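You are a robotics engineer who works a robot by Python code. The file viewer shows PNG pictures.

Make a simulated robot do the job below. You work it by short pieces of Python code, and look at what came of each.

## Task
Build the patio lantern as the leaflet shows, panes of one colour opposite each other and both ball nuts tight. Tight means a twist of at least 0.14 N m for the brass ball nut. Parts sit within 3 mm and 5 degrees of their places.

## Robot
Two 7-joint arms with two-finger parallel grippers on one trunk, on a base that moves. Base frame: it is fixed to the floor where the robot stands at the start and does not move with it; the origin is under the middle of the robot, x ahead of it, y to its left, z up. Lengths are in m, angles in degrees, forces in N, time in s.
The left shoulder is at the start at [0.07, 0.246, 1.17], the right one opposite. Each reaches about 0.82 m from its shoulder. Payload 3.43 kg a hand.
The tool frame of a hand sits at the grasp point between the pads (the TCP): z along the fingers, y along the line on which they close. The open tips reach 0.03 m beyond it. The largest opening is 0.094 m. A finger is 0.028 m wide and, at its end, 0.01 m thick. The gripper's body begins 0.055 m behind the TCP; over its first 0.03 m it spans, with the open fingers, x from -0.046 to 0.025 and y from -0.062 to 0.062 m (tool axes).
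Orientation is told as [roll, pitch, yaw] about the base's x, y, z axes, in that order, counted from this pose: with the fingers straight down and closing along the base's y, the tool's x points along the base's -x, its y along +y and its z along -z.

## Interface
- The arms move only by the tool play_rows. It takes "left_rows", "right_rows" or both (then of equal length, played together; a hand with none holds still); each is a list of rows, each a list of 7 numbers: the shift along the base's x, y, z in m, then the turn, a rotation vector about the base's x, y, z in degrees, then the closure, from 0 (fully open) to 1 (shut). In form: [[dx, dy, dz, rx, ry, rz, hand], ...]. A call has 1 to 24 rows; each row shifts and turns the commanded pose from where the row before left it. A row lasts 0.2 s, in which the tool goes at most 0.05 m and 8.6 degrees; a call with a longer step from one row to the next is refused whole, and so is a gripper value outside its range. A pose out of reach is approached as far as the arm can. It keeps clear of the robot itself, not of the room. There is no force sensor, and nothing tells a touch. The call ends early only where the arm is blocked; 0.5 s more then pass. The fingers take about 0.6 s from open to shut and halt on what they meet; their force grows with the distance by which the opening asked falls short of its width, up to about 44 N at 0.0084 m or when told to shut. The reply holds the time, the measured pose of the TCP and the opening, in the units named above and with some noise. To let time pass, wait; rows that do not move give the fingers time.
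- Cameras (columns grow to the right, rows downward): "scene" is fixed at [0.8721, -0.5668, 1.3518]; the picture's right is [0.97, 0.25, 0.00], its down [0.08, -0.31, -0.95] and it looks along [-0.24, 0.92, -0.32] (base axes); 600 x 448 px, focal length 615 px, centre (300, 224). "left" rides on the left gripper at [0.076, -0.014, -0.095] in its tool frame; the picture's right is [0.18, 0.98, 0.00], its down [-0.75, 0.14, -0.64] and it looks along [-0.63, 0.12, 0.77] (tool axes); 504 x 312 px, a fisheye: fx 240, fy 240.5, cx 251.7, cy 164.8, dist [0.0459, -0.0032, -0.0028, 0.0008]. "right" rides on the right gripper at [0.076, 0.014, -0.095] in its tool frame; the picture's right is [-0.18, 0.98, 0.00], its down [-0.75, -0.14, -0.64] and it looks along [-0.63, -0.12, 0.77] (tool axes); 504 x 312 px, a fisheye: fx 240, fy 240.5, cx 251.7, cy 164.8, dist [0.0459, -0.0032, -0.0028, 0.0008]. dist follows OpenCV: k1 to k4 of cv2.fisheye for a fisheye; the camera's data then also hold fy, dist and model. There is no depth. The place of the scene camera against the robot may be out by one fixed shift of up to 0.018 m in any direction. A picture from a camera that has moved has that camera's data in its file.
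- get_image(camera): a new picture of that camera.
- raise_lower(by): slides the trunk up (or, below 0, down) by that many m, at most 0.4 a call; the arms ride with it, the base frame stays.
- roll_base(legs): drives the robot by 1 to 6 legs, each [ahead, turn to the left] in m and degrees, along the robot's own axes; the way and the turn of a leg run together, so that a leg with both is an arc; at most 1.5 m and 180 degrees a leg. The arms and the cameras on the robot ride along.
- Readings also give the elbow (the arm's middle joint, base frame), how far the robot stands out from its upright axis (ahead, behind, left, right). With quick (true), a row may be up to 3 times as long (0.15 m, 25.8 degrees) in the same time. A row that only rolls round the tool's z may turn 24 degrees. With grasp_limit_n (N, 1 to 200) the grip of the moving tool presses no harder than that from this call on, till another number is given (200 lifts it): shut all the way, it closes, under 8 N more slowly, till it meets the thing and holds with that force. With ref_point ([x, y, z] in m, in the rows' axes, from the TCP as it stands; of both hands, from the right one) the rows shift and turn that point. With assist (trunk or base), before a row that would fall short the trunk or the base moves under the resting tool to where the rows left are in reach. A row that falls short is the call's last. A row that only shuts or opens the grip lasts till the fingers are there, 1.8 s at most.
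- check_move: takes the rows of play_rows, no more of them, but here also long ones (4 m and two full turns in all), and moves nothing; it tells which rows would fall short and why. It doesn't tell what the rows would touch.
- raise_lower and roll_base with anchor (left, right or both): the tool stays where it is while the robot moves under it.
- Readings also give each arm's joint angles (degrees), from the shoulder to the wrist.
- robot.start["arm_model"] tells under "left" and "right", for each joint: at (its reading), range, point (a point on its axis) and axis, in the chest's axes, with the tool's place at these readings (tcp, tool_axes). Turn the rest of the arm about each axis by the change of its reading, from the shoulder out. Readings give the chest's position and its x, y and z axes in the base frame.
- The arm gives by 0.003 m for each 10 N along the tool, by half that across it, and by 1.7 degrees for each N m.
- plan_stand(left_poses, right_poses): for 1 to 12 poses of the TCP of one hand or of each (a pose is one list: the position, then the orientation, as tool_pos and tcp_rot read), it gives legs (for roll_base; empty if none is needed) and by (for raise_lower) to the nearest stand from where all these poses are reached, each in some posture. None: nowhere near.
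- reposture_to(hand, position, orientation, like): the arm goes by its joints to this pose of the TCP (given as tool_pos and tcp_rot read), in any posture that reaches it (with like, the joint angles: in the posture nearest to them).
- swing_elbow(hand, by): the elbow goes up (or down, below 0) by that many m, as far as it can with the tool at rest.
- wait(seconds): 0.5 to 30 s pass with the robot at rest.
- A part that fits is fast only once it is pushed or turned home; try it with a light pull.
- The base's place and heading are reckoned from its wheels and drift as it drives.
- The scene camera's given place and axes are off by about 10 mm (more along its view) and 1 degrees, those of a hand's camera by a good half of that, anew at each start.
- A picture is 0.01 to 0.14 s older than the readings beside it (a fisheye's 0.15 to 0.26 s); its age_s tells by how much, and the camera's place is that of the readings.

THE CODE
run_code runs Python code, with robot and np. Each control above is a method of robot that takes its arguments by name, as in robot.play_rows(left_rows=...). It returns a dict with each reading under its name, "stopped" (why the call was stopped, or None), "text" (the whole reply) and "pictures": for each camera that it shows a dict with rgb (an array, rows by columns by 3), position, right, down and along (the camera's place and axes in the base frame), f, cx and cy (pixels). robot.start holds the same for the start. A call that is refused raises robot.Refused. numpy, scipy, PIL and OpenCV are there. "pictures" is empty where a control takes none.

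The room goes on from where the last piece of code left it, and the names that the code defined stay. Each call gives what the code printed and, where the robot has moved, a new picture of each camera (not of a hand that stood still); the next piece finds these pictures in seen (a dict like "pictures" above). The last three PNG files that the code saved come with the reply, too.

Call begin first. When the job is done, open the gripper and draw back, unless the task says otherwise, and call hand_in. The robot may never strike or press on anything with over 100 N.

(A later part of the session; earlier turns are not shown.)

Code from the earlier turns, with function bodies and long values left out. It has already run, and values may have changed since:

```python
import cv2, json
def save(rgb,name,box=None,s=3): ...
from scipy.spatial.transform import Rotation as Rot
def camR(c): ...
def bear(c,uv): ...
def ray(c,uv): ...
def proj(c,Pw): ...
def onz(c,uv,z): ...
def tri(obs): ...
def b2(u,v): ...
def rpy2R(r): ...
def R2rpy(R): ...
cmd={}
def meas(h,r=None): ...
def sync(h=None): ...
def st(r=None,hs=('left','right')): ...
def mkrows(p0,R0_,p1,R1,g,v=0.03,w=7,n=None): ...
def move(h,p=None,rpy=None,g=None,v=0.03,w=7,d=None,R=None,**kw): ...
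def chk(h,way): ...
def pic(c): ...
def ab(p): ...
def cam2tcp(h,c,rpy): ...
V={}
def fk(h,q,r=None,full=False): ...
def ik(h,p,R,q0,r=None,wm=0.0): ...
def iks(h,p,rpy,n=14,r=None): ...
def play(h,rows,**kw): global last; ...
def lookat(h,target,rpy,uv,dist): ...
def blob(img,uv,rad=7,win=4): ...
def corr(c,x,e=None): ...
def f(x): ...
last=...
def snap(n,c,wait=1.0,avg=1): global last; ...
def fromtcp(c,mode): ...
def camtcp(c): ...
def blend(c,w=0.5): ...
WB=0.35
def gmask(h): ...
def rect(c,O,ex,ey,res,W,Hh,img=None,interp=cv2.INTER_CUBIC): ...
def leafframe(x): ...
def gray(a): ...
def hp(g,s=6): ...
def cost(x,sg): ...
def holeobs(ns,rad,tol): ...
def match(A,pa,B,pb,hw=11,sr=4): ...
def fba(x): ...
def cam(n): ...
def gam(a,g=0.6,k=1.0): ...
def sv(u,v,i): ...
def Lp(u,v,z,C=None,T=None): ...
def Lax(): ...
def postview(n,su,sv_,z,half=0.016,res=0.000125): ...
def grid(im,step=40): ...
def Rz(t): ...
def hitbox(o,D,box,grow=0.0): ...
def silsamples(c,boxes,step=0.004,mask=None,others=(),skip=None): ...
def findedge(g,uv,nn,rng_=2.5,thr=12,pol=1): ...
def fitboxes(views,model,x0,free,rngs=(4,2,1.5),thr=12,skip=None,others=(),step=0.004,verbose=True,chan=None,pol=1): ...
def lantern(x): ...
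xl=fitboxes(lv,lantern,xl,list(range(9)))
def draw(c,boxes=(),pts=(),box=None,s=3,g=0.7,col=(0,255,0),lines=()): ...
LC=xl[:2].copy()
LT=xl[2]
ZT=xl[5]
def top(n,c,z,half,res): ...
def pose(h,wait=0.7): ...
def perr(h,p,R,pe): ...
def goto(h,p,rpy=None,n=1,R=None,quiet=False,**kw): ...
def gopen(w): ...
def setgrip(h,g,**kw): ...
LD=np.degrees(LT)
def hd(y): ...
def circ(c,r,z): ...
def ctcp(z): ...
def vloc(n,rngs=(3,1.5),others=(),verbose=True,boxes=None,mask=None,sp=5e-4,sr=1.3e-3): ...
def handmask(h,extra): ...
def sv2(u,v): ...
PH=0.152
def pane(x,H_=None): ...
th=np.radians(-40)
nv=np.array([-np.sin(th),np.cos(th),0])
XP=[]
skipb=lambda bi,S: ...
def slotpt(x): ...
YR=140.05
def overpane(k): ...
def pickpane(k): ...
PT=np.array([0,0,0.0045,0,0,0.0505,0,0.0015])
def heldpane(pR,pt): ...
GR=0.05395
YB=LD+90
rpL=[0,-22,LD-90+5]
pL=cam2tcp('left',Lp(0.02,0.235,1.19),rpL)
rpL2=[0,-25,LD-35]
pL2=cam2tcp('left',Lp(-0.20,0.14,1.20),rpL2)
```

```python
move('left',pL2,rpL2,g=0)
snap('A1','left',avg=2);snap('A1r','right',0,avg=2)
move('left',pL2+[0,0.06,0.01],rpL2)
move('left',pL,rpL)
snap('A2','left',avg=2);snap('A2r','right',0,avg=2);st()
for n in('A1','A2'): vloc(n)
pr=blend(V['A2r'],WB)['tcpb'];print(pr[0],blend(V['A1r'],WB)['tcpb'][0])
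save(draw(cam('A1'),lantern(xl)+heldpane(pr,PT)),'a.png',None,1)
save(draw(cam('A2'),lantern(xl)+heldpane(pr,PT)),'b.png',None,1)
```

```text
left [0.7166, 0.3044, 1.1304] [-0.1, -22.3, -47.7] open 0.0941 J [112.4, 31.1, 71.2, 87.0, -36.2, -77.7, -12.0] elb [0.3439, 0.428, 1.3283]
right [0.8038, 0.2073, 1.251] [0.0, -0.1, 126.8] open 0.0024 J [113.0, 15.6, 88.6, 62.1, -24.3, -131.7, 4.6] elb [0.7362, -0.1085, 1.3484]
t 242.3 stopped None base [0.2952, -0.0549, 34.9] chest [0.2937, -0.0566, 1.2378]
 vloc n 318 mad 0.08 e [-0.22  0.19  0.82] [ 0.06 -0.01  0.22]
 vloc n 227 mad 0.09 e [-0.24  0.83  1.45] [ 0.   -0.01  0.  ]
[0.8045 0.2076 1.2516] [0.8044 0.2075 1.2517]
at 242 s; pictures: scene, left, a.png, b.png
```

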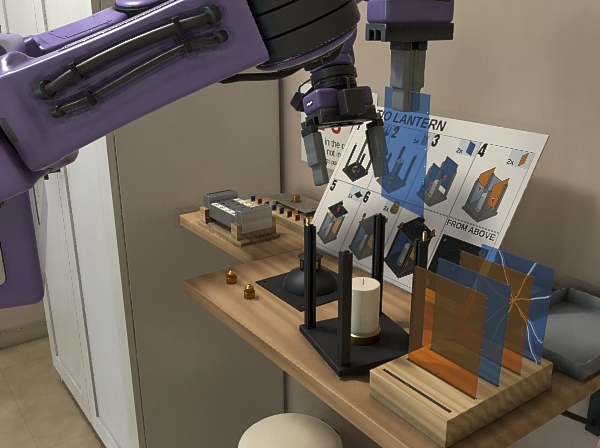

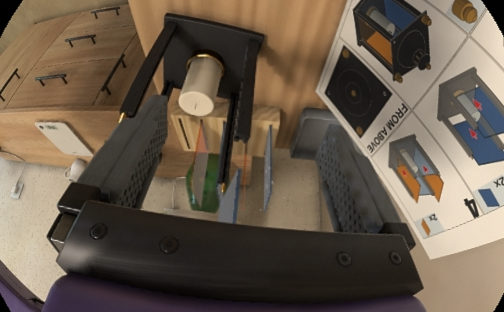

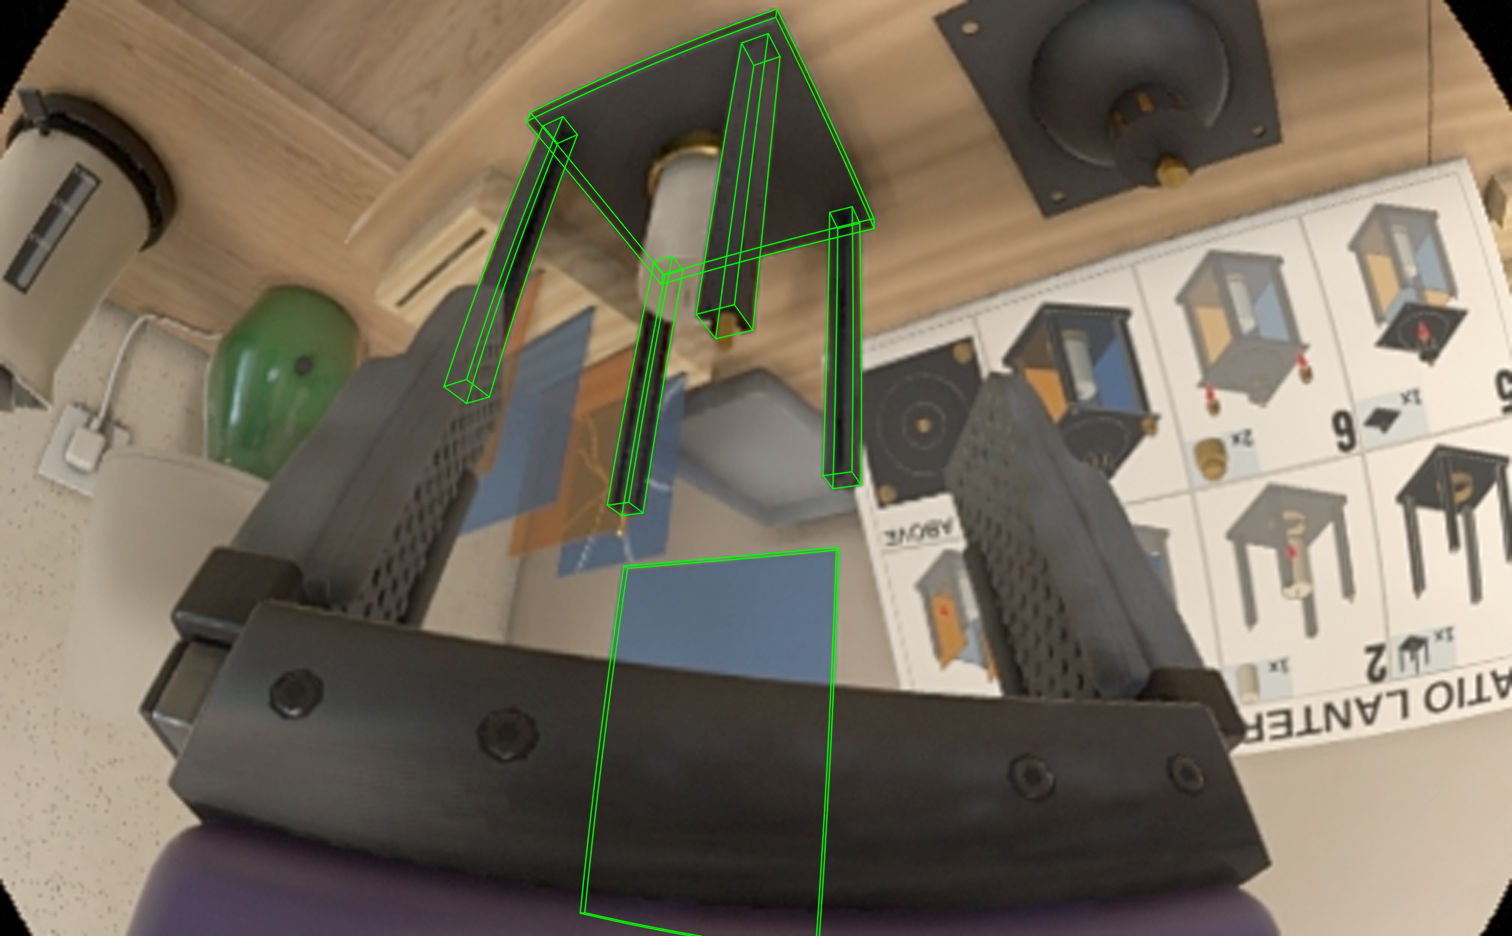

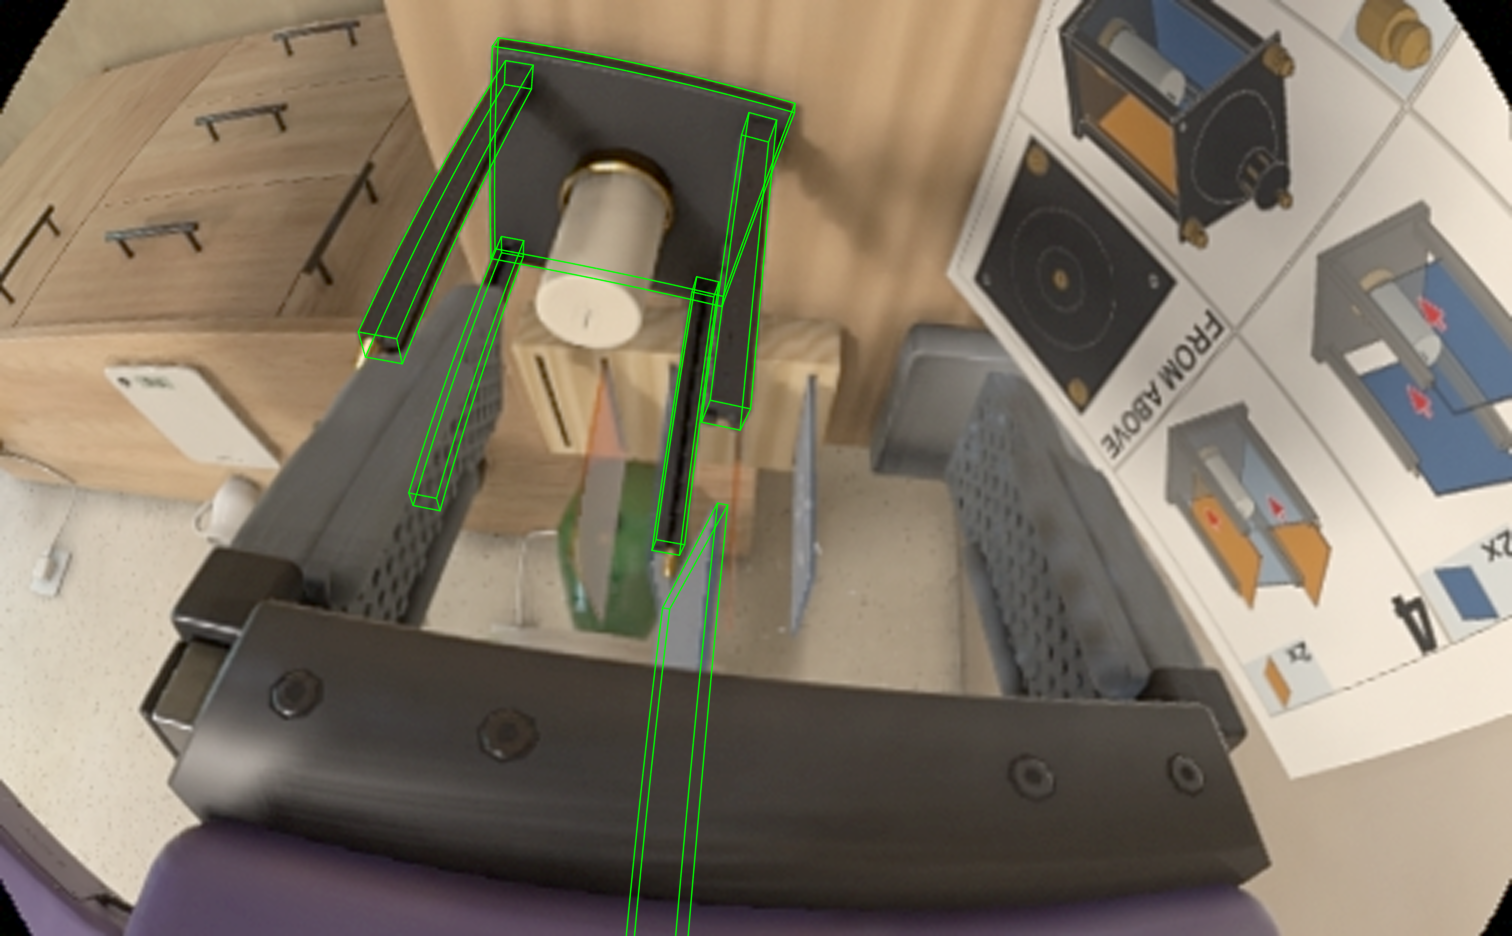

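```python
def closedmask():
    m=np.full((312,504),255,np.uint8)
    cv2.fillPoly(m,[np.array([(80,312),(85,240),(200,228),(215,148),(228,114),(280,110),(294,138),(315,214),(430,205),(458,275),(465,312)])],0)
    yy,xx=np.mgrid[:312,:504];m[np.hypot(xx-251.7,yy-164.8)>258]=0
    return m
MC=closedmask()
def faceR(phi): return Rz(LT+np.radians(phi))   # x: outward, y: along
def fpane(x,phi):
    a,s,zb,yaw,lean,roll,hw,ht,H_=x
    F=faceR(phi);Q=F@Rot.from_rotvec([roll,lean,yaw]).as_matrix()
    b=np.array([LC[0],LC[1],0])+F@np.array([GR+a,s,zb])
    return [(b+Q[:,2]*H_/2,Q,np.array([ht,hw,H_/2]))]
def pane_from_hand(pR,phi,pt=None):
    c,Q,hs=heldpane(pR,PT if pt is None else pt)[0];F=faceR(phi)
    b=F.T@(c+Q[:,2]*PH/2-np.array([LC[0],LC[1],0]))
    up=-Q[:,2];out=Q[:,1]*np.sign(Q[:,1]@F[:,0]);G=F.T@np.c_[out,np.cross(up,out),up]
    rv=Rot.from_matrix(G).as_rotvec()
    return np.array([b[0]-GR,b[1],b[2],rv[2],rv[1],rv[0],hs[0],hs[1],PH])
def pp(t,x): print(t,'across %.2f along %.2f above %.2f mm | yaw %.2f lean %.2f roll %.2f deg | w %.2f H %.1f'%(x[0]*1e3,x[1]*1e3,(x[2]-ZT)*1e3,*np.degrees(x[3:6]),x[6]*2e3,x[8]*1e3))
chB=lambda a:a[...,0].astype(float)-a[...,2]
pr=vloc('A2r',mask=MC,others=heldpane(pr,PT))
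x0=pane_from_hand(pr,0);pp('hand',x0)
cr=cam('A2r');cr['mask']=MC
x1=fitboxes(['A1','A2',cr],lambda x:fpane(x,0),x0,[0,1,2,3,4,5,6,8],rngs=(3,2,1.5),thr=6,chan=chB,step=0.002,others=lantern(xl)[1:]);pp('all',x1)
x2=fitboxes(['A1','A2'],lambda x:fpane(x,0),x0,[0,1,2,3,6],rngs=(3,2,1.5),thr=6,chan=chB,step=0.002,others=lantern(xl)[1:]);pp('left',x2)
x3=fitboxes([cr],lambda x:fpane(x,0),x0,[0,1,4,5],rngs=(3,2,1.5),thr=6,chan=chB,step=0.002);pp('right',x3)
save(np.hstack([draw(cr,fpane(x1,0)+lantern(xl),box=(220,0,290,140),s=7),draw(cam('A2'),fpane(x1,0),box=(200,100,270,240),s=7),draw(cam('A1'),fpane(x1,0),box=(195,100,295,240),s=7)]),'a.png',None,1)
```

```text
vloc n 212 mad 0.12 e [-0.48 -0.05 -0.45] [-0.03  0.01  0.01]
hand across 1.05 along 1.17 above 28.20 mm | yaw -0.10 lean -0.05 roll 0.07 deg | w 101.00 H 152.0
n 207 mad 0.078
all across 0.90 along 0.87 above 30.14 mm | yaw 0.04 lean -0.17 roll -0.33 deg | w 100.90 H 148.4
n 129 mad 0.075
left across 0.88 along 1.00 above 30.08 mm | yaw 0.08 lean -0.05 roll 0.07 deg | w 100.98 H 152.0
n 79 mad 0.111
right across 0.65 along -0.02 above 28.20 mm | yaw -0.10 lean -0.12 roll -0.46 deg | w 101.00 H 152.0
at 242 s; pictures: a.png
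```

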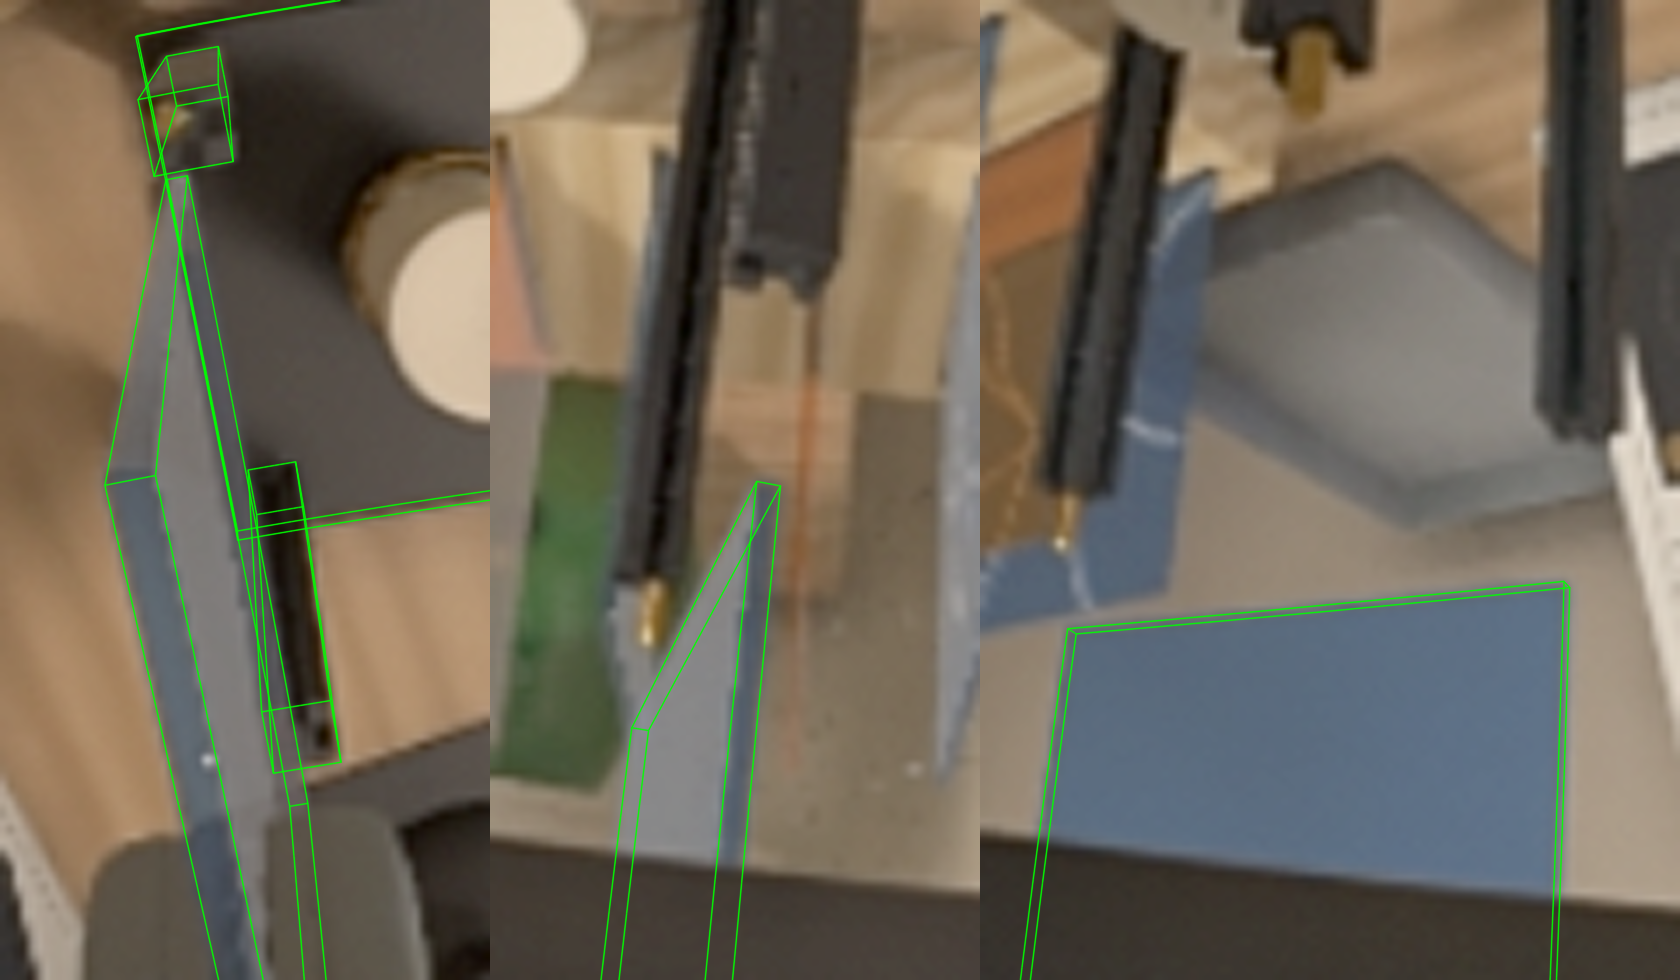

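```python
PH=0.150
def adjust(x,phi,above,rot=1.0,v=0.008,tgt=(0,0)):
    F=faceR(phi);b=np.array([LC[0],LC[1],0])+F@np.array([GR+x[0],x[1],x[2]])
    bt=np.array([LC[0],LC[1],0])+F@np.array([GR+tgt[0],tgt[1],ZT+above])
    rv=-np.array([x[5],x[4],x[3]])*rot;rv[np.abs(rv)<np.radians(0.12)]=0
    dR=Rot.from_rotvec(F@rv).as_matrix();p,R=cmd['right']
    move('right',bt+dR@(p-b),R=dR@R,v=v)
def measure(tag,phi,ch,extra=(),show=True,free=(0,1,2,3)):
    snap(tag+'r','right',0.9,avg=2);snap(tag+'l','left',0,avg=2)
    pr=blend(V[tag+'r'],WB)['tcpb'];hb=heldpane(pr,PT)
    pr=vloc(tag+'r',mask=MC,others=hb+list(extra));vloc(tag+'l',others=hb+list(extra))
    x0=pane_from_hand(pr,phi);pp('hand',x0)
    cr=cam(tag+'r');cr['mask']=MC
    x1=fitboxes([tag+'l',cr],lambda x:fpane(x,phi),x0,list(free),rngs=(2.5,1.5),thr=6,chan=ch,step=0.002,others=lantern(xl)[1:]+list(extra));pp('seen',x1)
    if show:
        ims=[]
        for c in(cr,cam(tag+'l')):
            cc,Q,hs=fpane(x1,phi)[0];uv=proj(c,np.array([cc+Q@(hs*[0,s,-1]) for s in(-1,1)]));m=uv.mean(0)
            x_,y_=int(np.clip(m[0]-55,0,394)),int(np.clip(m[1]-70,0,172))
            ims.append(draw(c,fpane(x1,phi),box=(x_,y_,x_+110,y_+140),s=7,g=0.55))
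        save(np.hstack(ims),'a.png',None,1)
    return x0,x1,pr
PT=np.array([0,0,0.0045,0,0,0.0505,0,0.0015])
x1[5]*=0.6;x1[4]=np.radians(-0.1)
adjust(x1,0,0.004)
x0,x1,pr=measure('B',0,chB)
```

```text
vloc n 214 mad 0.11 e [-0.02  0.87 -0.23] [ 0.03  0.03 -0.14]
 vloc n 206 mad 0.08 e [-0.    0.86  1.32] [ 0.01 -0.01  0.  ]
hand across -0.01 along 0.39 above 4.06 mm | yaw -0.16 lean -0.09 roll 0.07 deg | w 101.00 H 150.0
n 116 mad 0.093
seen across -0.48 along 0.19 above 4.13 mm | yaw -0.28 lean -0.09 roll 0.07 deg | w 101.00 H 150.0
at 244 s; pictures: scene, right, a.png
```

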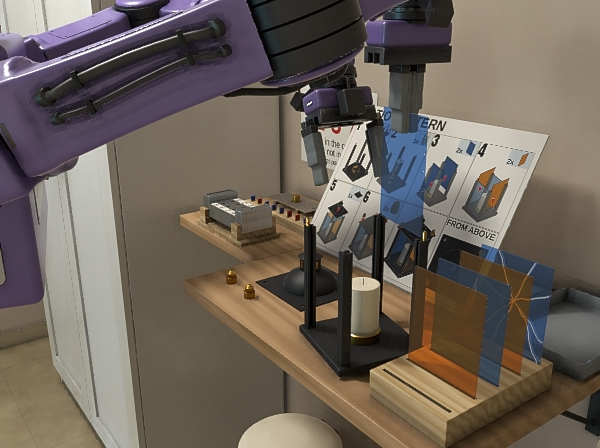

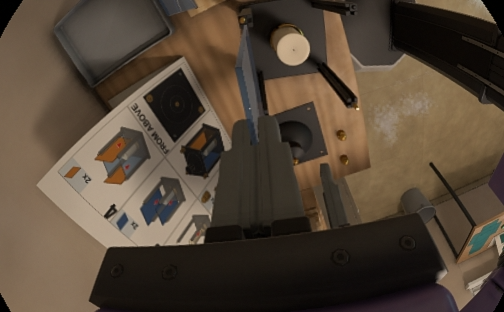

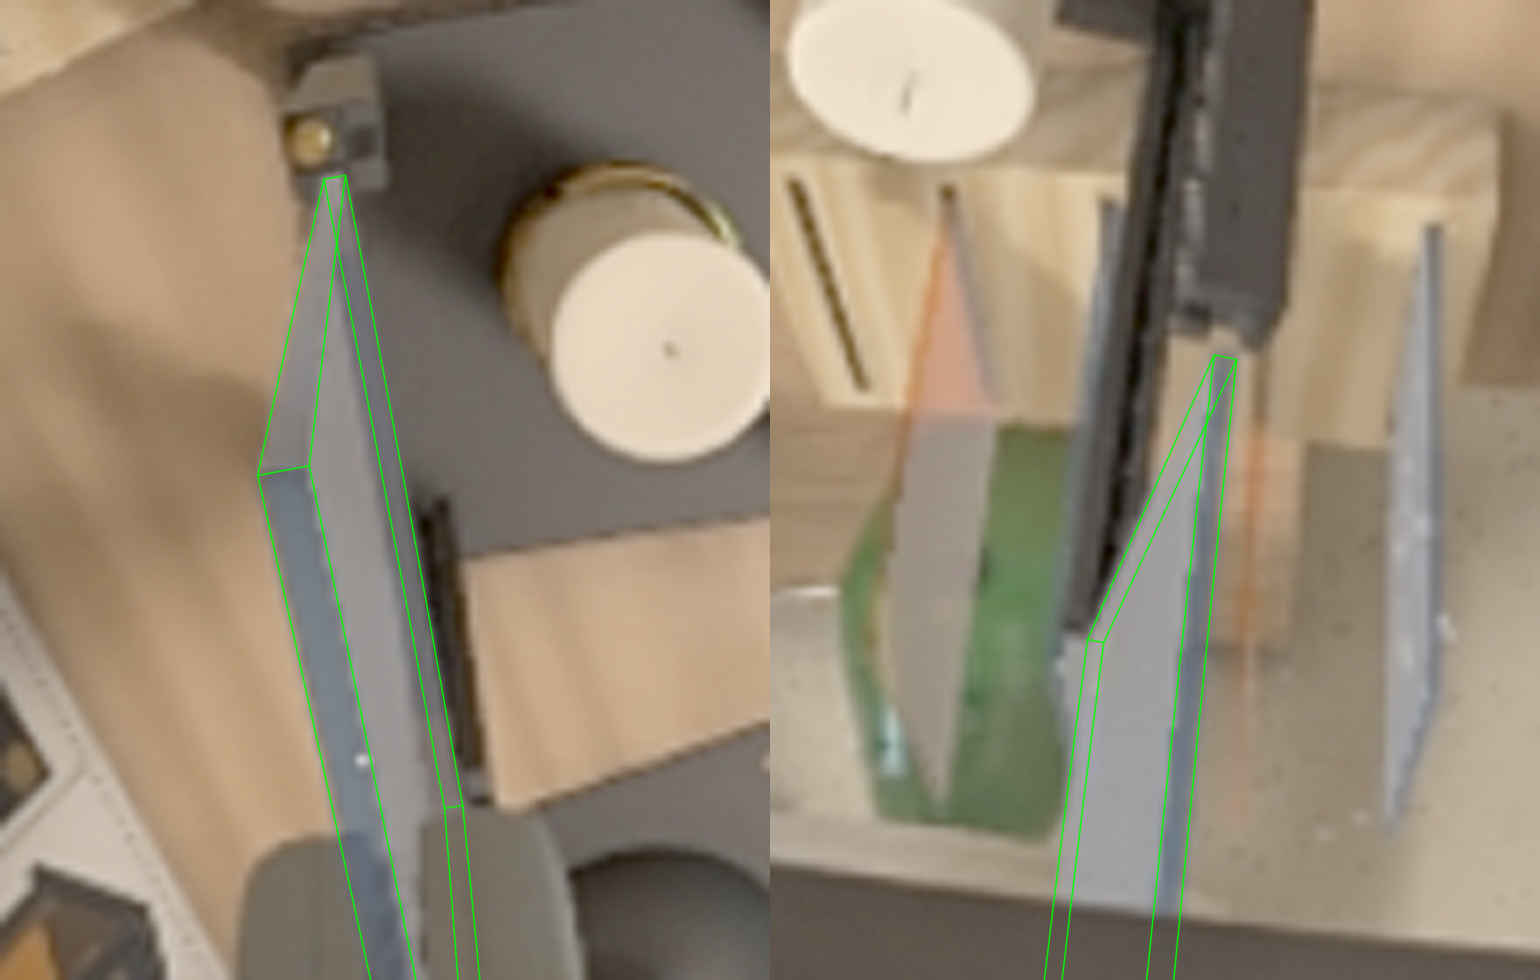

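```python
x=x1.copy();x[0]=-0.0003;x[3]=np.radians(-0.2);x[5]=0;x[4]=0
adjust(x,0,0.003)
move('right',d=[0,0,-0.011],v=0.0015)
x0,x1,pr=measure('C',0,chB)
```

```text
vloc n 211 mad 0.12 e [ 0.23 -0.13  0.47] [ 0.    0.01 -0.08]
 vloc n 201 mad 0.08 e [0.02 0.85 1.42] [ 0.02 -0.01 -0.  ]
hand across 0.78 along -0.40 above -8.01 mm | yaw -0.11 lean -0.04 roll 0.08 deg | w 101.00 H 150.0
n 102 mad 0.079
seen across 0.34 along -0.36 above -8.43 mm | yaw -0.16 lean -0.04 roll 0.08 deg | w 101.00 H 150.0
at 248 s; pictures: scene, right, a.png
```

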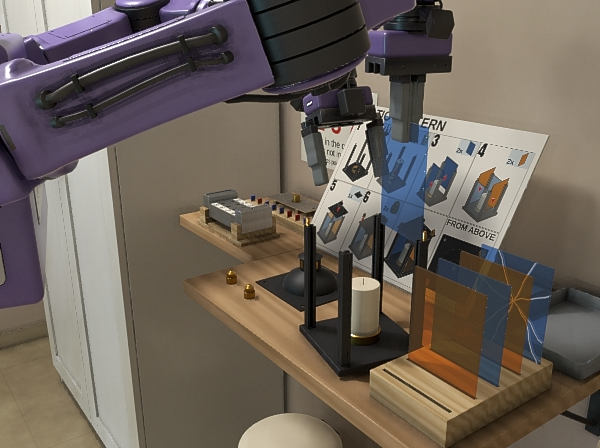

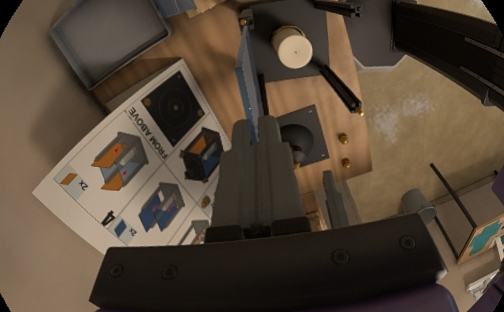

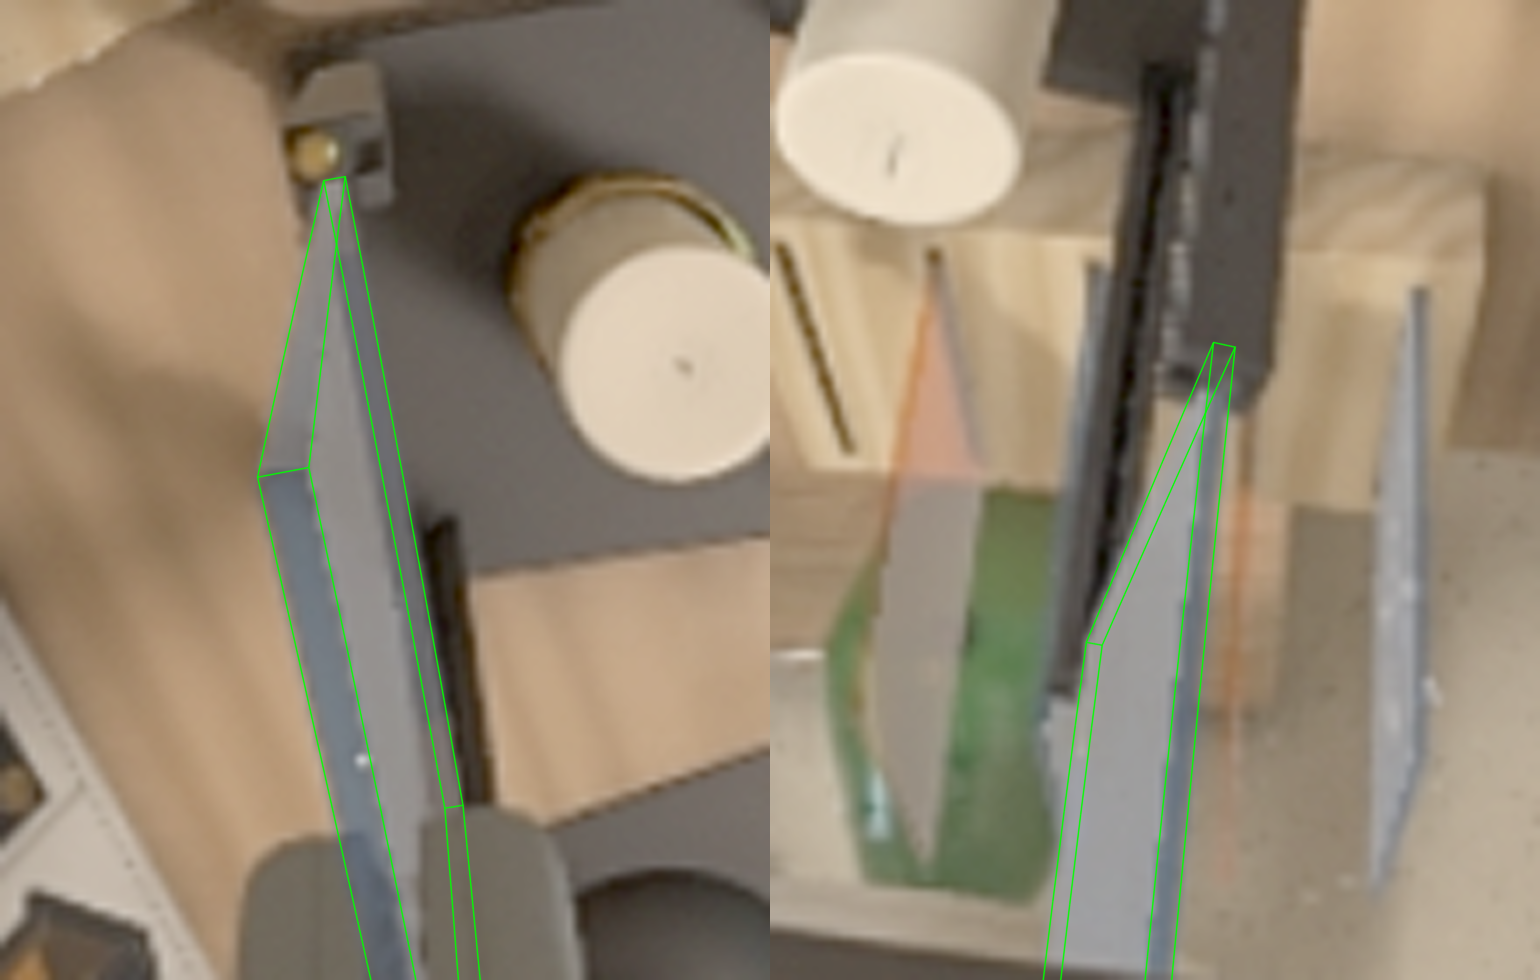

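```python
def handest(tag,phi,extra=(),wait=0.6):
    snap(tag,'right',wait)
    pr=blend(V[tag],WB)['tcpb'];hb=heldpane(pr,PT)
    pr=vloc(tag,mask=MC,others=hb+list(extra))
    x=pane_from_hand(pr,phi);pp(tag,x);return x
def slide(phi,stages,extra=(),tag='S'):
    for i,ab_ in enumerate(stages):
        x=handest(tag+str(i),phi,extra)
        if max(abs(x[0]),abs(x[1]))>0.0025: print('OFF');return False
        adjust(x,phi,ab_,rot=0.7,v=0.008)
    return handest(tag+'e',phi,extra)
# in-hand correction found above: the pane lies 0.4 mm toward tool +y
PT[1]=0.0004
move('left',d=Lax()[1]*0.035+[0,0,0.01])
x=slide(0,[-0.035,-0.075,-0.115,-0.148])
c=snap('Dl','left',0);vloc('Dl')
save(np.hstack([draw(cam('Se'),fpane(x,0),box=(170,0,350,250),s=4),draw(cam('Dl'),fpane(x,0),box=(110,0,290,250),s=4)]),'a.png',None,1)
```

```text
vloc n 212 mad 0.11 e [ 0.06 -0.16  0.32] [-0.    0.01 -0.14]
S0 across 0.33 along -0.37 above -8.17 mm | yaw -0.16 lean -0.04 roll 0.07 deg | w 101.00 H 150.0
 vloc n 211 mad 0.12 e [ 0.18  0.79 -0.5 ] [ 0.    0.02 -0.04]
S1 across -0.16 along 0.27 above -35.05 mm | yaw -0.11 lean -0.06 roll 0.06 deg | w 101.00 H 150.0
 vloc n 208 mad 0.08 e [ 0.31  0.   -0.54] [-0.02 -0.03 -0.08]
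S2 across -0.00 along -0.44 above -74.98 mm | yaw -0.17 lean -0.06 roll 0.09 deg | w 101.00 H 150.0
 vloc n 197 mad 0.11 e [-0.32  0.67 -0.5 ] [-0.02  0.04 -0.14]
S3 across 0.56 along 0.48 above -114.98 mm | yaw -0.12 lean -0.07 roll 0.10 deg | w 101.00 H 150.0
 vloc n 181 mad 0.08 e [ 0.4   0.42 -0.33] [ 0.02 -0.08 -0.09]
Se across 0.59 along 0.29 above -147.35 mm | yaw -0.15 lean -0.07 roll 0.04 deg | w 101.00 H 150.0
 vloc n 160 mad 0.08 e [-0.58  0.23  0.83] [ 0.01  0.04 -0.  ]
at 257 s; pictures: scene, right, left, a.png
```

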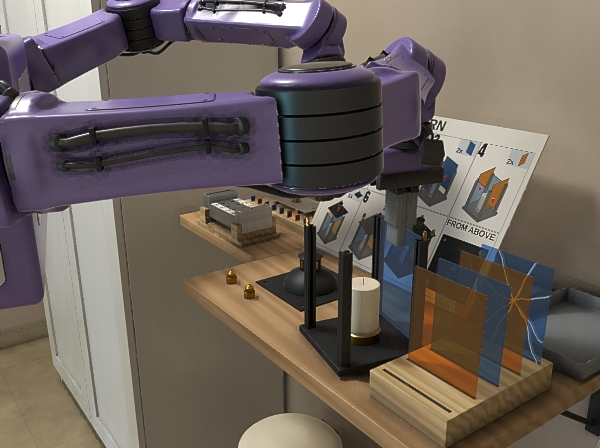

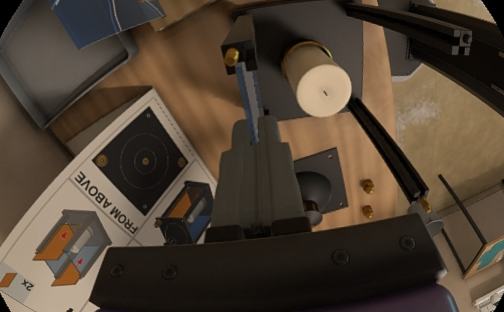

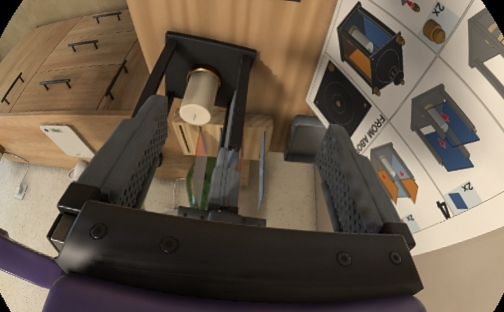

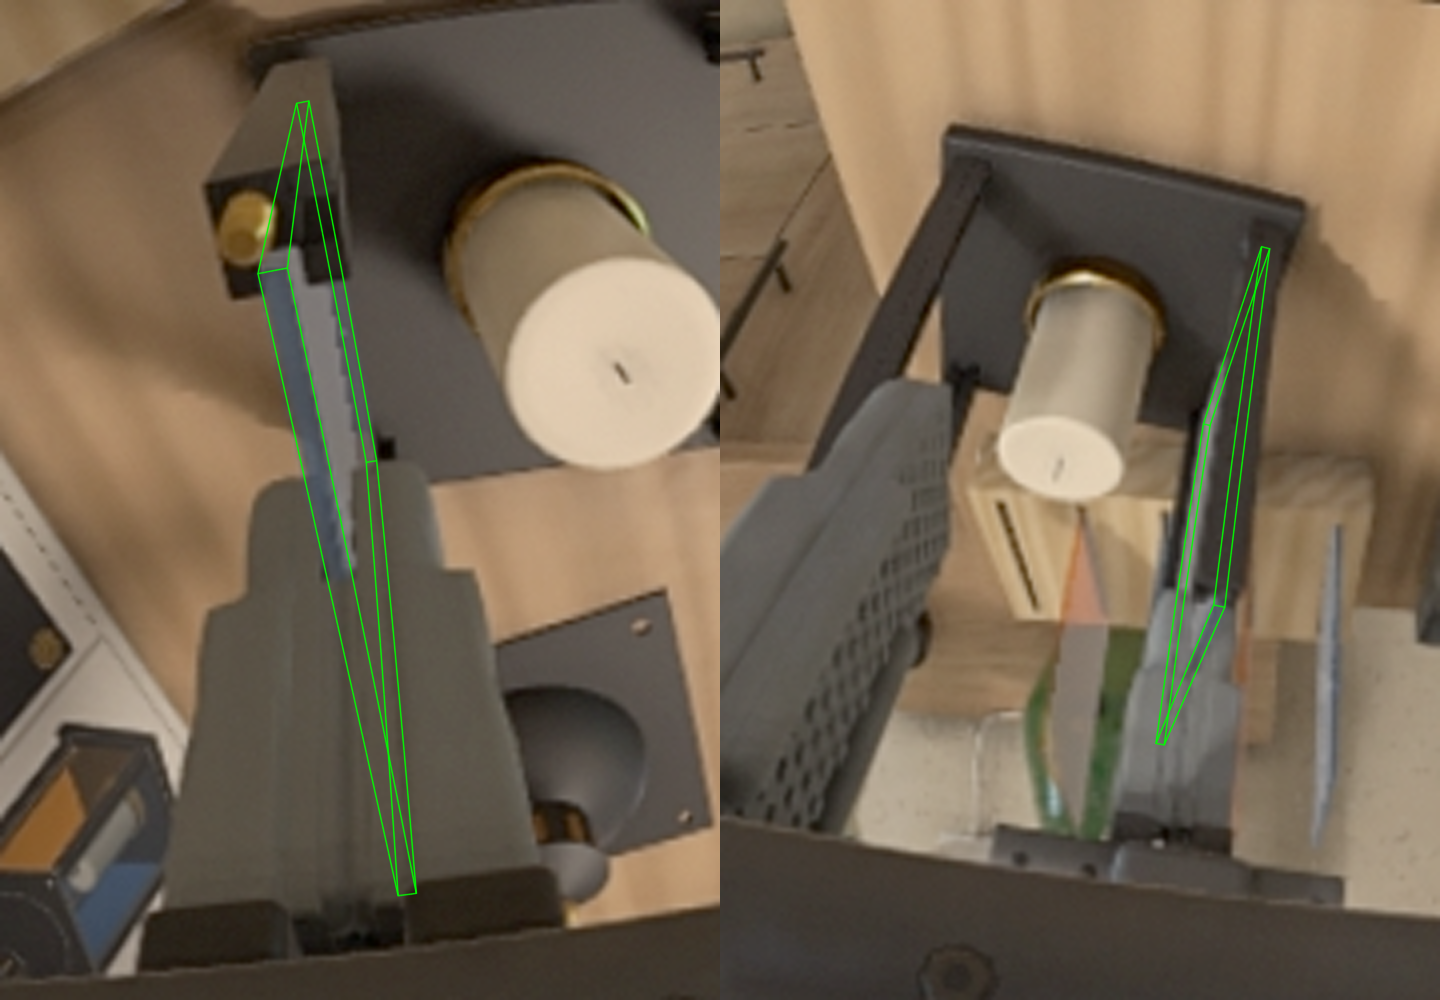

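```python
def seat(x,phi,extra=(),depth=-0.1542):
    x=x.copy();x[0]*=0.6;x[1]*=0.6
    adjust(x,phi,depth,rot=0,v=0.002)
    x=handest('Sf',phi,extra)
    play('right',[[0,0,0,0,0,0,gopen(0.02)]]);print('open',last['right_opening'])
    move('right',d=[0,0,0.035],v=0.01);move('right',d=[0,0,0.05],v=0.025)
    return x
x=seat(x,0)
c=snap('E','right');vloc('E',mask=MC);c=snap('El','left',0);vloc('El')
xs=np.array([0,0,0.9128,0,0,0,0.0505,0.0015,0.150])
save(np.hstack([draw(cam('E'),fpane(xs,0),box=(170,0,350,250),s=4),draw(cam('El'),fpane(xs,0),box=(110,0,290,250),s=4)]),'a.png',None,1)
save(pic('scene')['rgb'],'b.png',(280,180,460,380),5)
```

```text
vloc n 183 mad 0.08 e [ 0.3  -0.13  0.76] [-0.07  0.02 -0.04]
Sf across 0.03 along 0.52 above -151.43 mm | yaw -0.10 lean -0.24 roll 0.17 deg | w 101.00 H 150.0
open 0.0205
 vloc n 214 mad 0.1 e [ 0.05  0.43 -0.32] [ 0.05  0.05 -0.03]
 vloc n 173 mad 0.07 e [-0.25  0.39  0.49] [ 0.01  0.03 -0.  ]
at 263 s; pictures: scene, right, a.png, b.png
```

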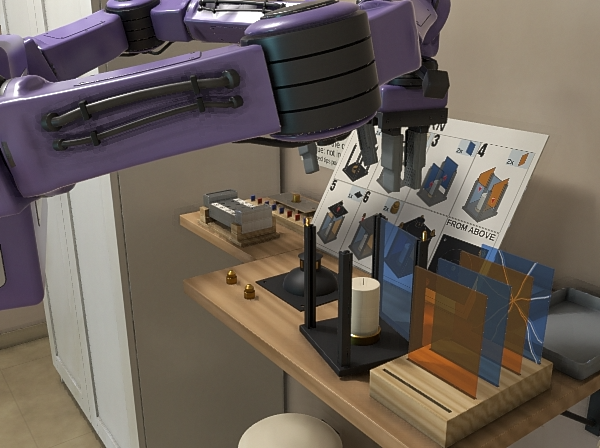

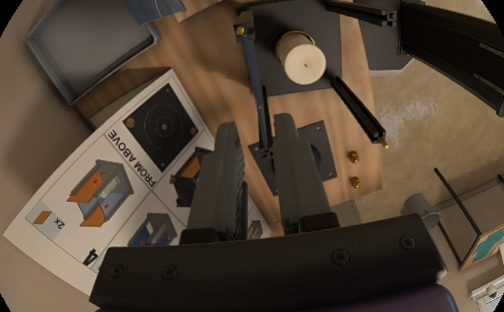

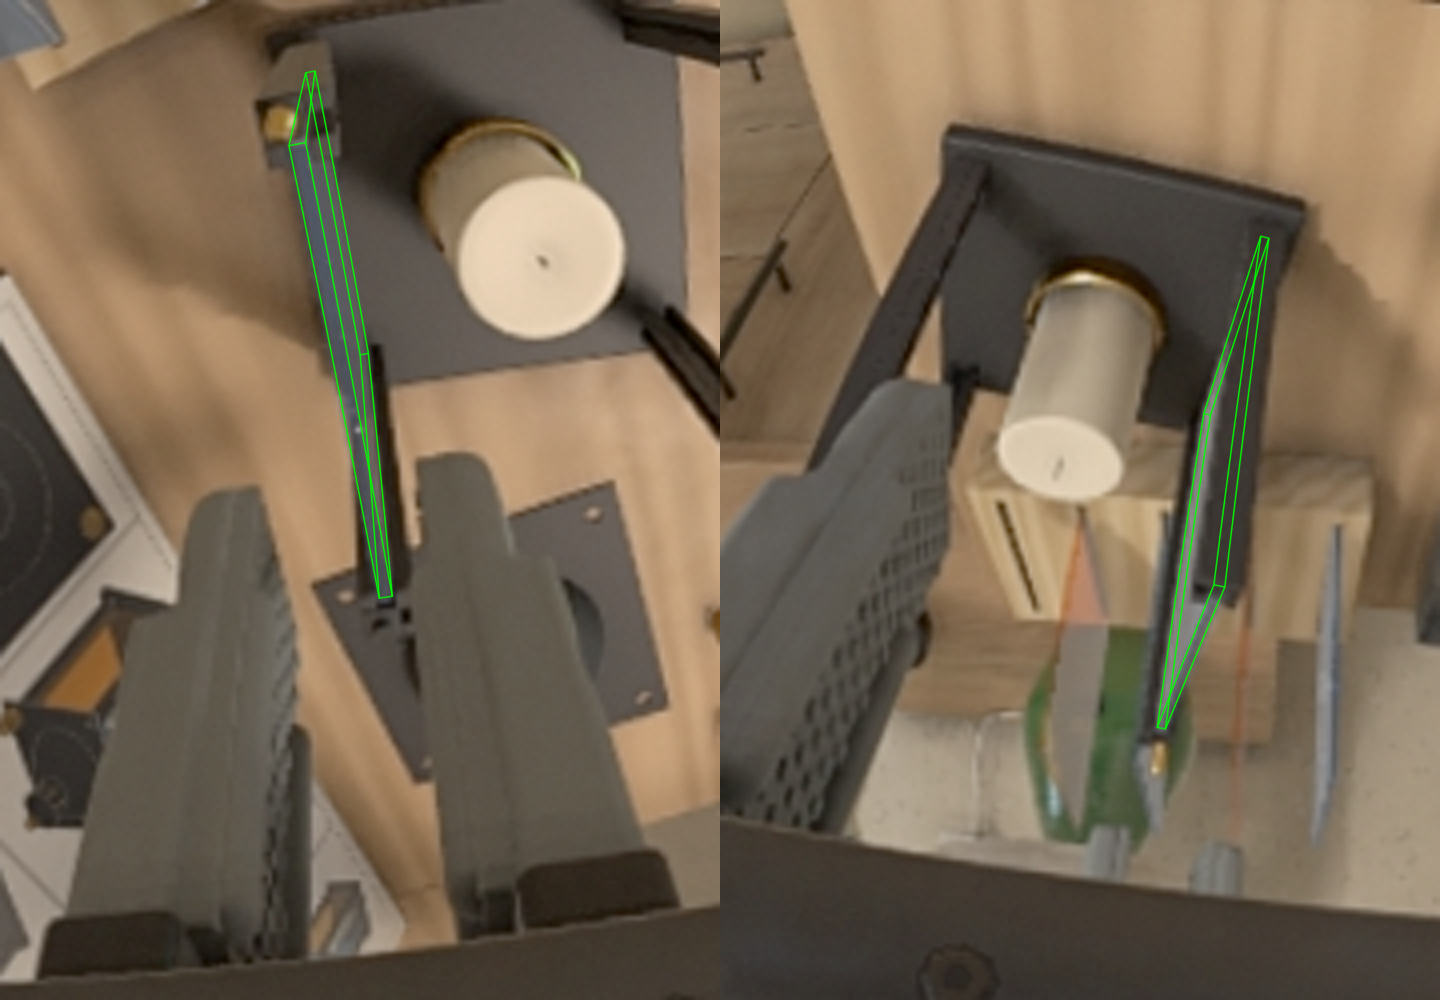

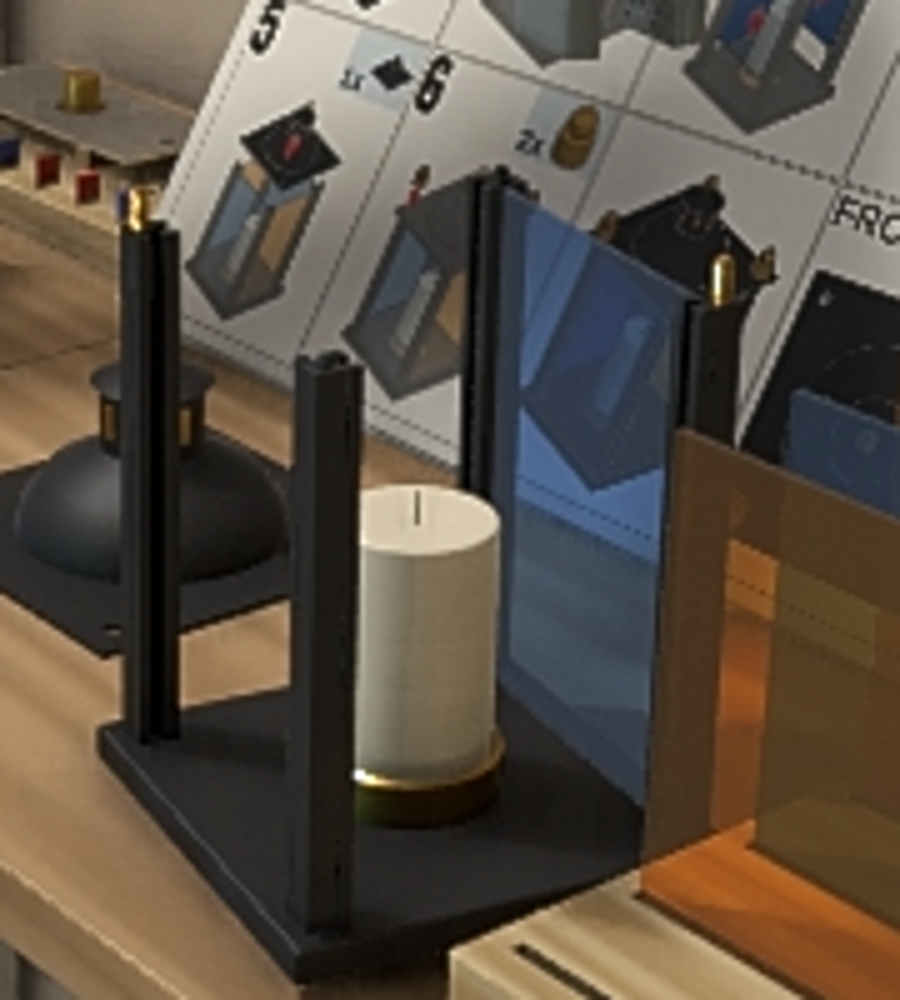

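```python
overpane(2)
```

```text
err [ 0.43  1.16 -0.68] [ 0.22 -0.15 -0.1 ]
right [0.8961, 0.0917, 1.1] [-0.2, 0.1, 140.0] open 0.0233 J [94.4, 41.3, 92.6, 81.7, -48.0, -117.7, -25.0] elb [0.7812, -0.2223, 1.2572]
t 267.7 stopped None base [0.2952, -0.0549, 34.9] chest [0.2939, -0.0569, 1.2364]
off [-0.0001  0.      0.0408] [ -0.2347  -0.0225 139.9169]
at 268 s; pictures: scene, right, a.png
```

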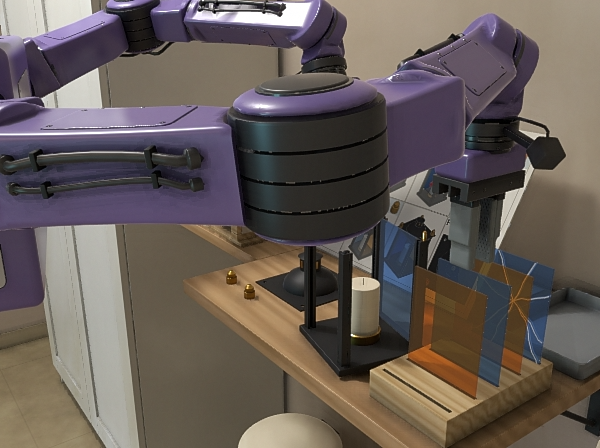

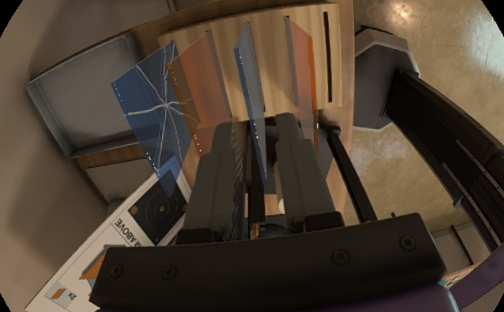

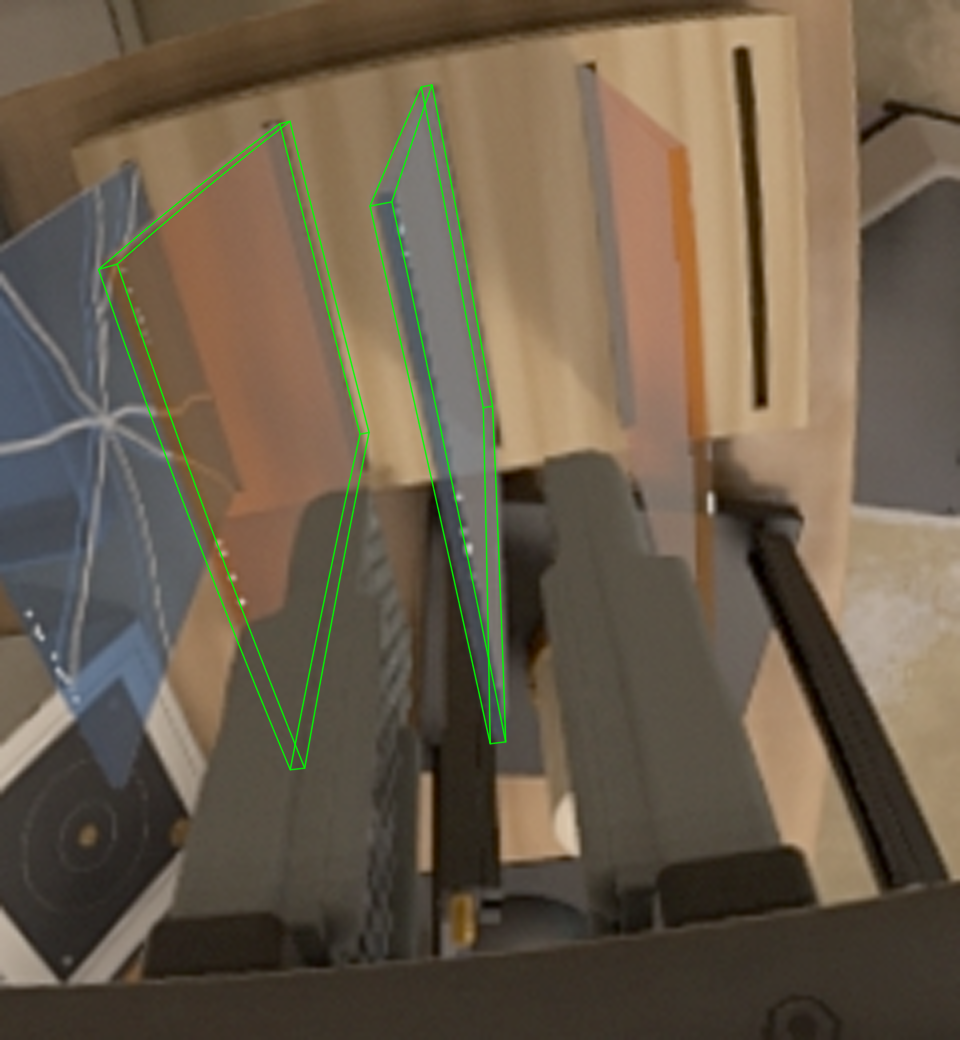

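```python
pickpane(2)
move('right',d=[0,0,0.15],v=0.03)
goto('right',Lp(-GR,0,1.243),[0,0,YB],v=0.025)
pL=cam2tcp('left',Lp(-0.085,0.235,1.19),rpL)
move('left',pL,rpL);st()
placed=fpane(np.array([0,0,0.9147,0,0,0,0.0505,0.0015,0.150]),0)
x0,x1,pr=measure('F',180,chB,placed)
```

```text
err [-0.69  0.85 -0.31] [ 0.18 -0.1  -0.07]
open 0.0026
[ 0.0009 -0.0002  0.0047] 0.0024
right [0.8962, 0.0923, 1.107] [0.4, 0.1, 139.8] open 0.0024 J [96.1, 40.6, 91.2, 80.4, -46.0, -118.7, -24.9] elb [0.7832, -0.2181, 1.2616]
t 276.3 stopped None base [0.2952, -0.0549, 34.9] chest [0.2929, -0.0567, 1.2348]
 err [ 0.87 -0.44 -0.02] [-0.32  0.04  0.37]
left [0.6321, 0.2421, 1.1317] [0.2, -22.2, -47.9] open 0.0941 J [119.7, 41.3, 69.5, 113.0, -43.1, -71.1, 0.9] elb [0.2869, 0.4443, 1.3446]
right [0.7173, 0.1423, 1.242] [0.1, -0.1, 126.7] open 0.0024 J [120.2, 30.3, 85.6, 94.5, -20.6, -122.3, 15.7] elb [0.7478, -0.1823, 1.3705]
t 282.5 stopped None base [0.2952, -0.0549, 34.9] chest [0.2929, -0.0572, 1.2375]
 vloc n 181 mad 0.18 e [-0.04 -0.33  0.07] [ 0.03 -0.02  0.07]
 vloc n 246 mad 0.08 e [-0.06  0.81  0.23] [ 0.01 -0.06  0.05]
hand across 0.61 along -0.85 above 22.79 mm | yaw -0.05 lean -0.05 roll -0.24 deg | w 101.00 H 150.0
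n 80 mad 0.184
seen across 0.03 along 0.29 above 20.24 mm | yaw -0.61 lean -0.05 roll -0.24 deg | w 101.00 H 150.0
at 283 s; pictures: scene, right, left, a.png
```

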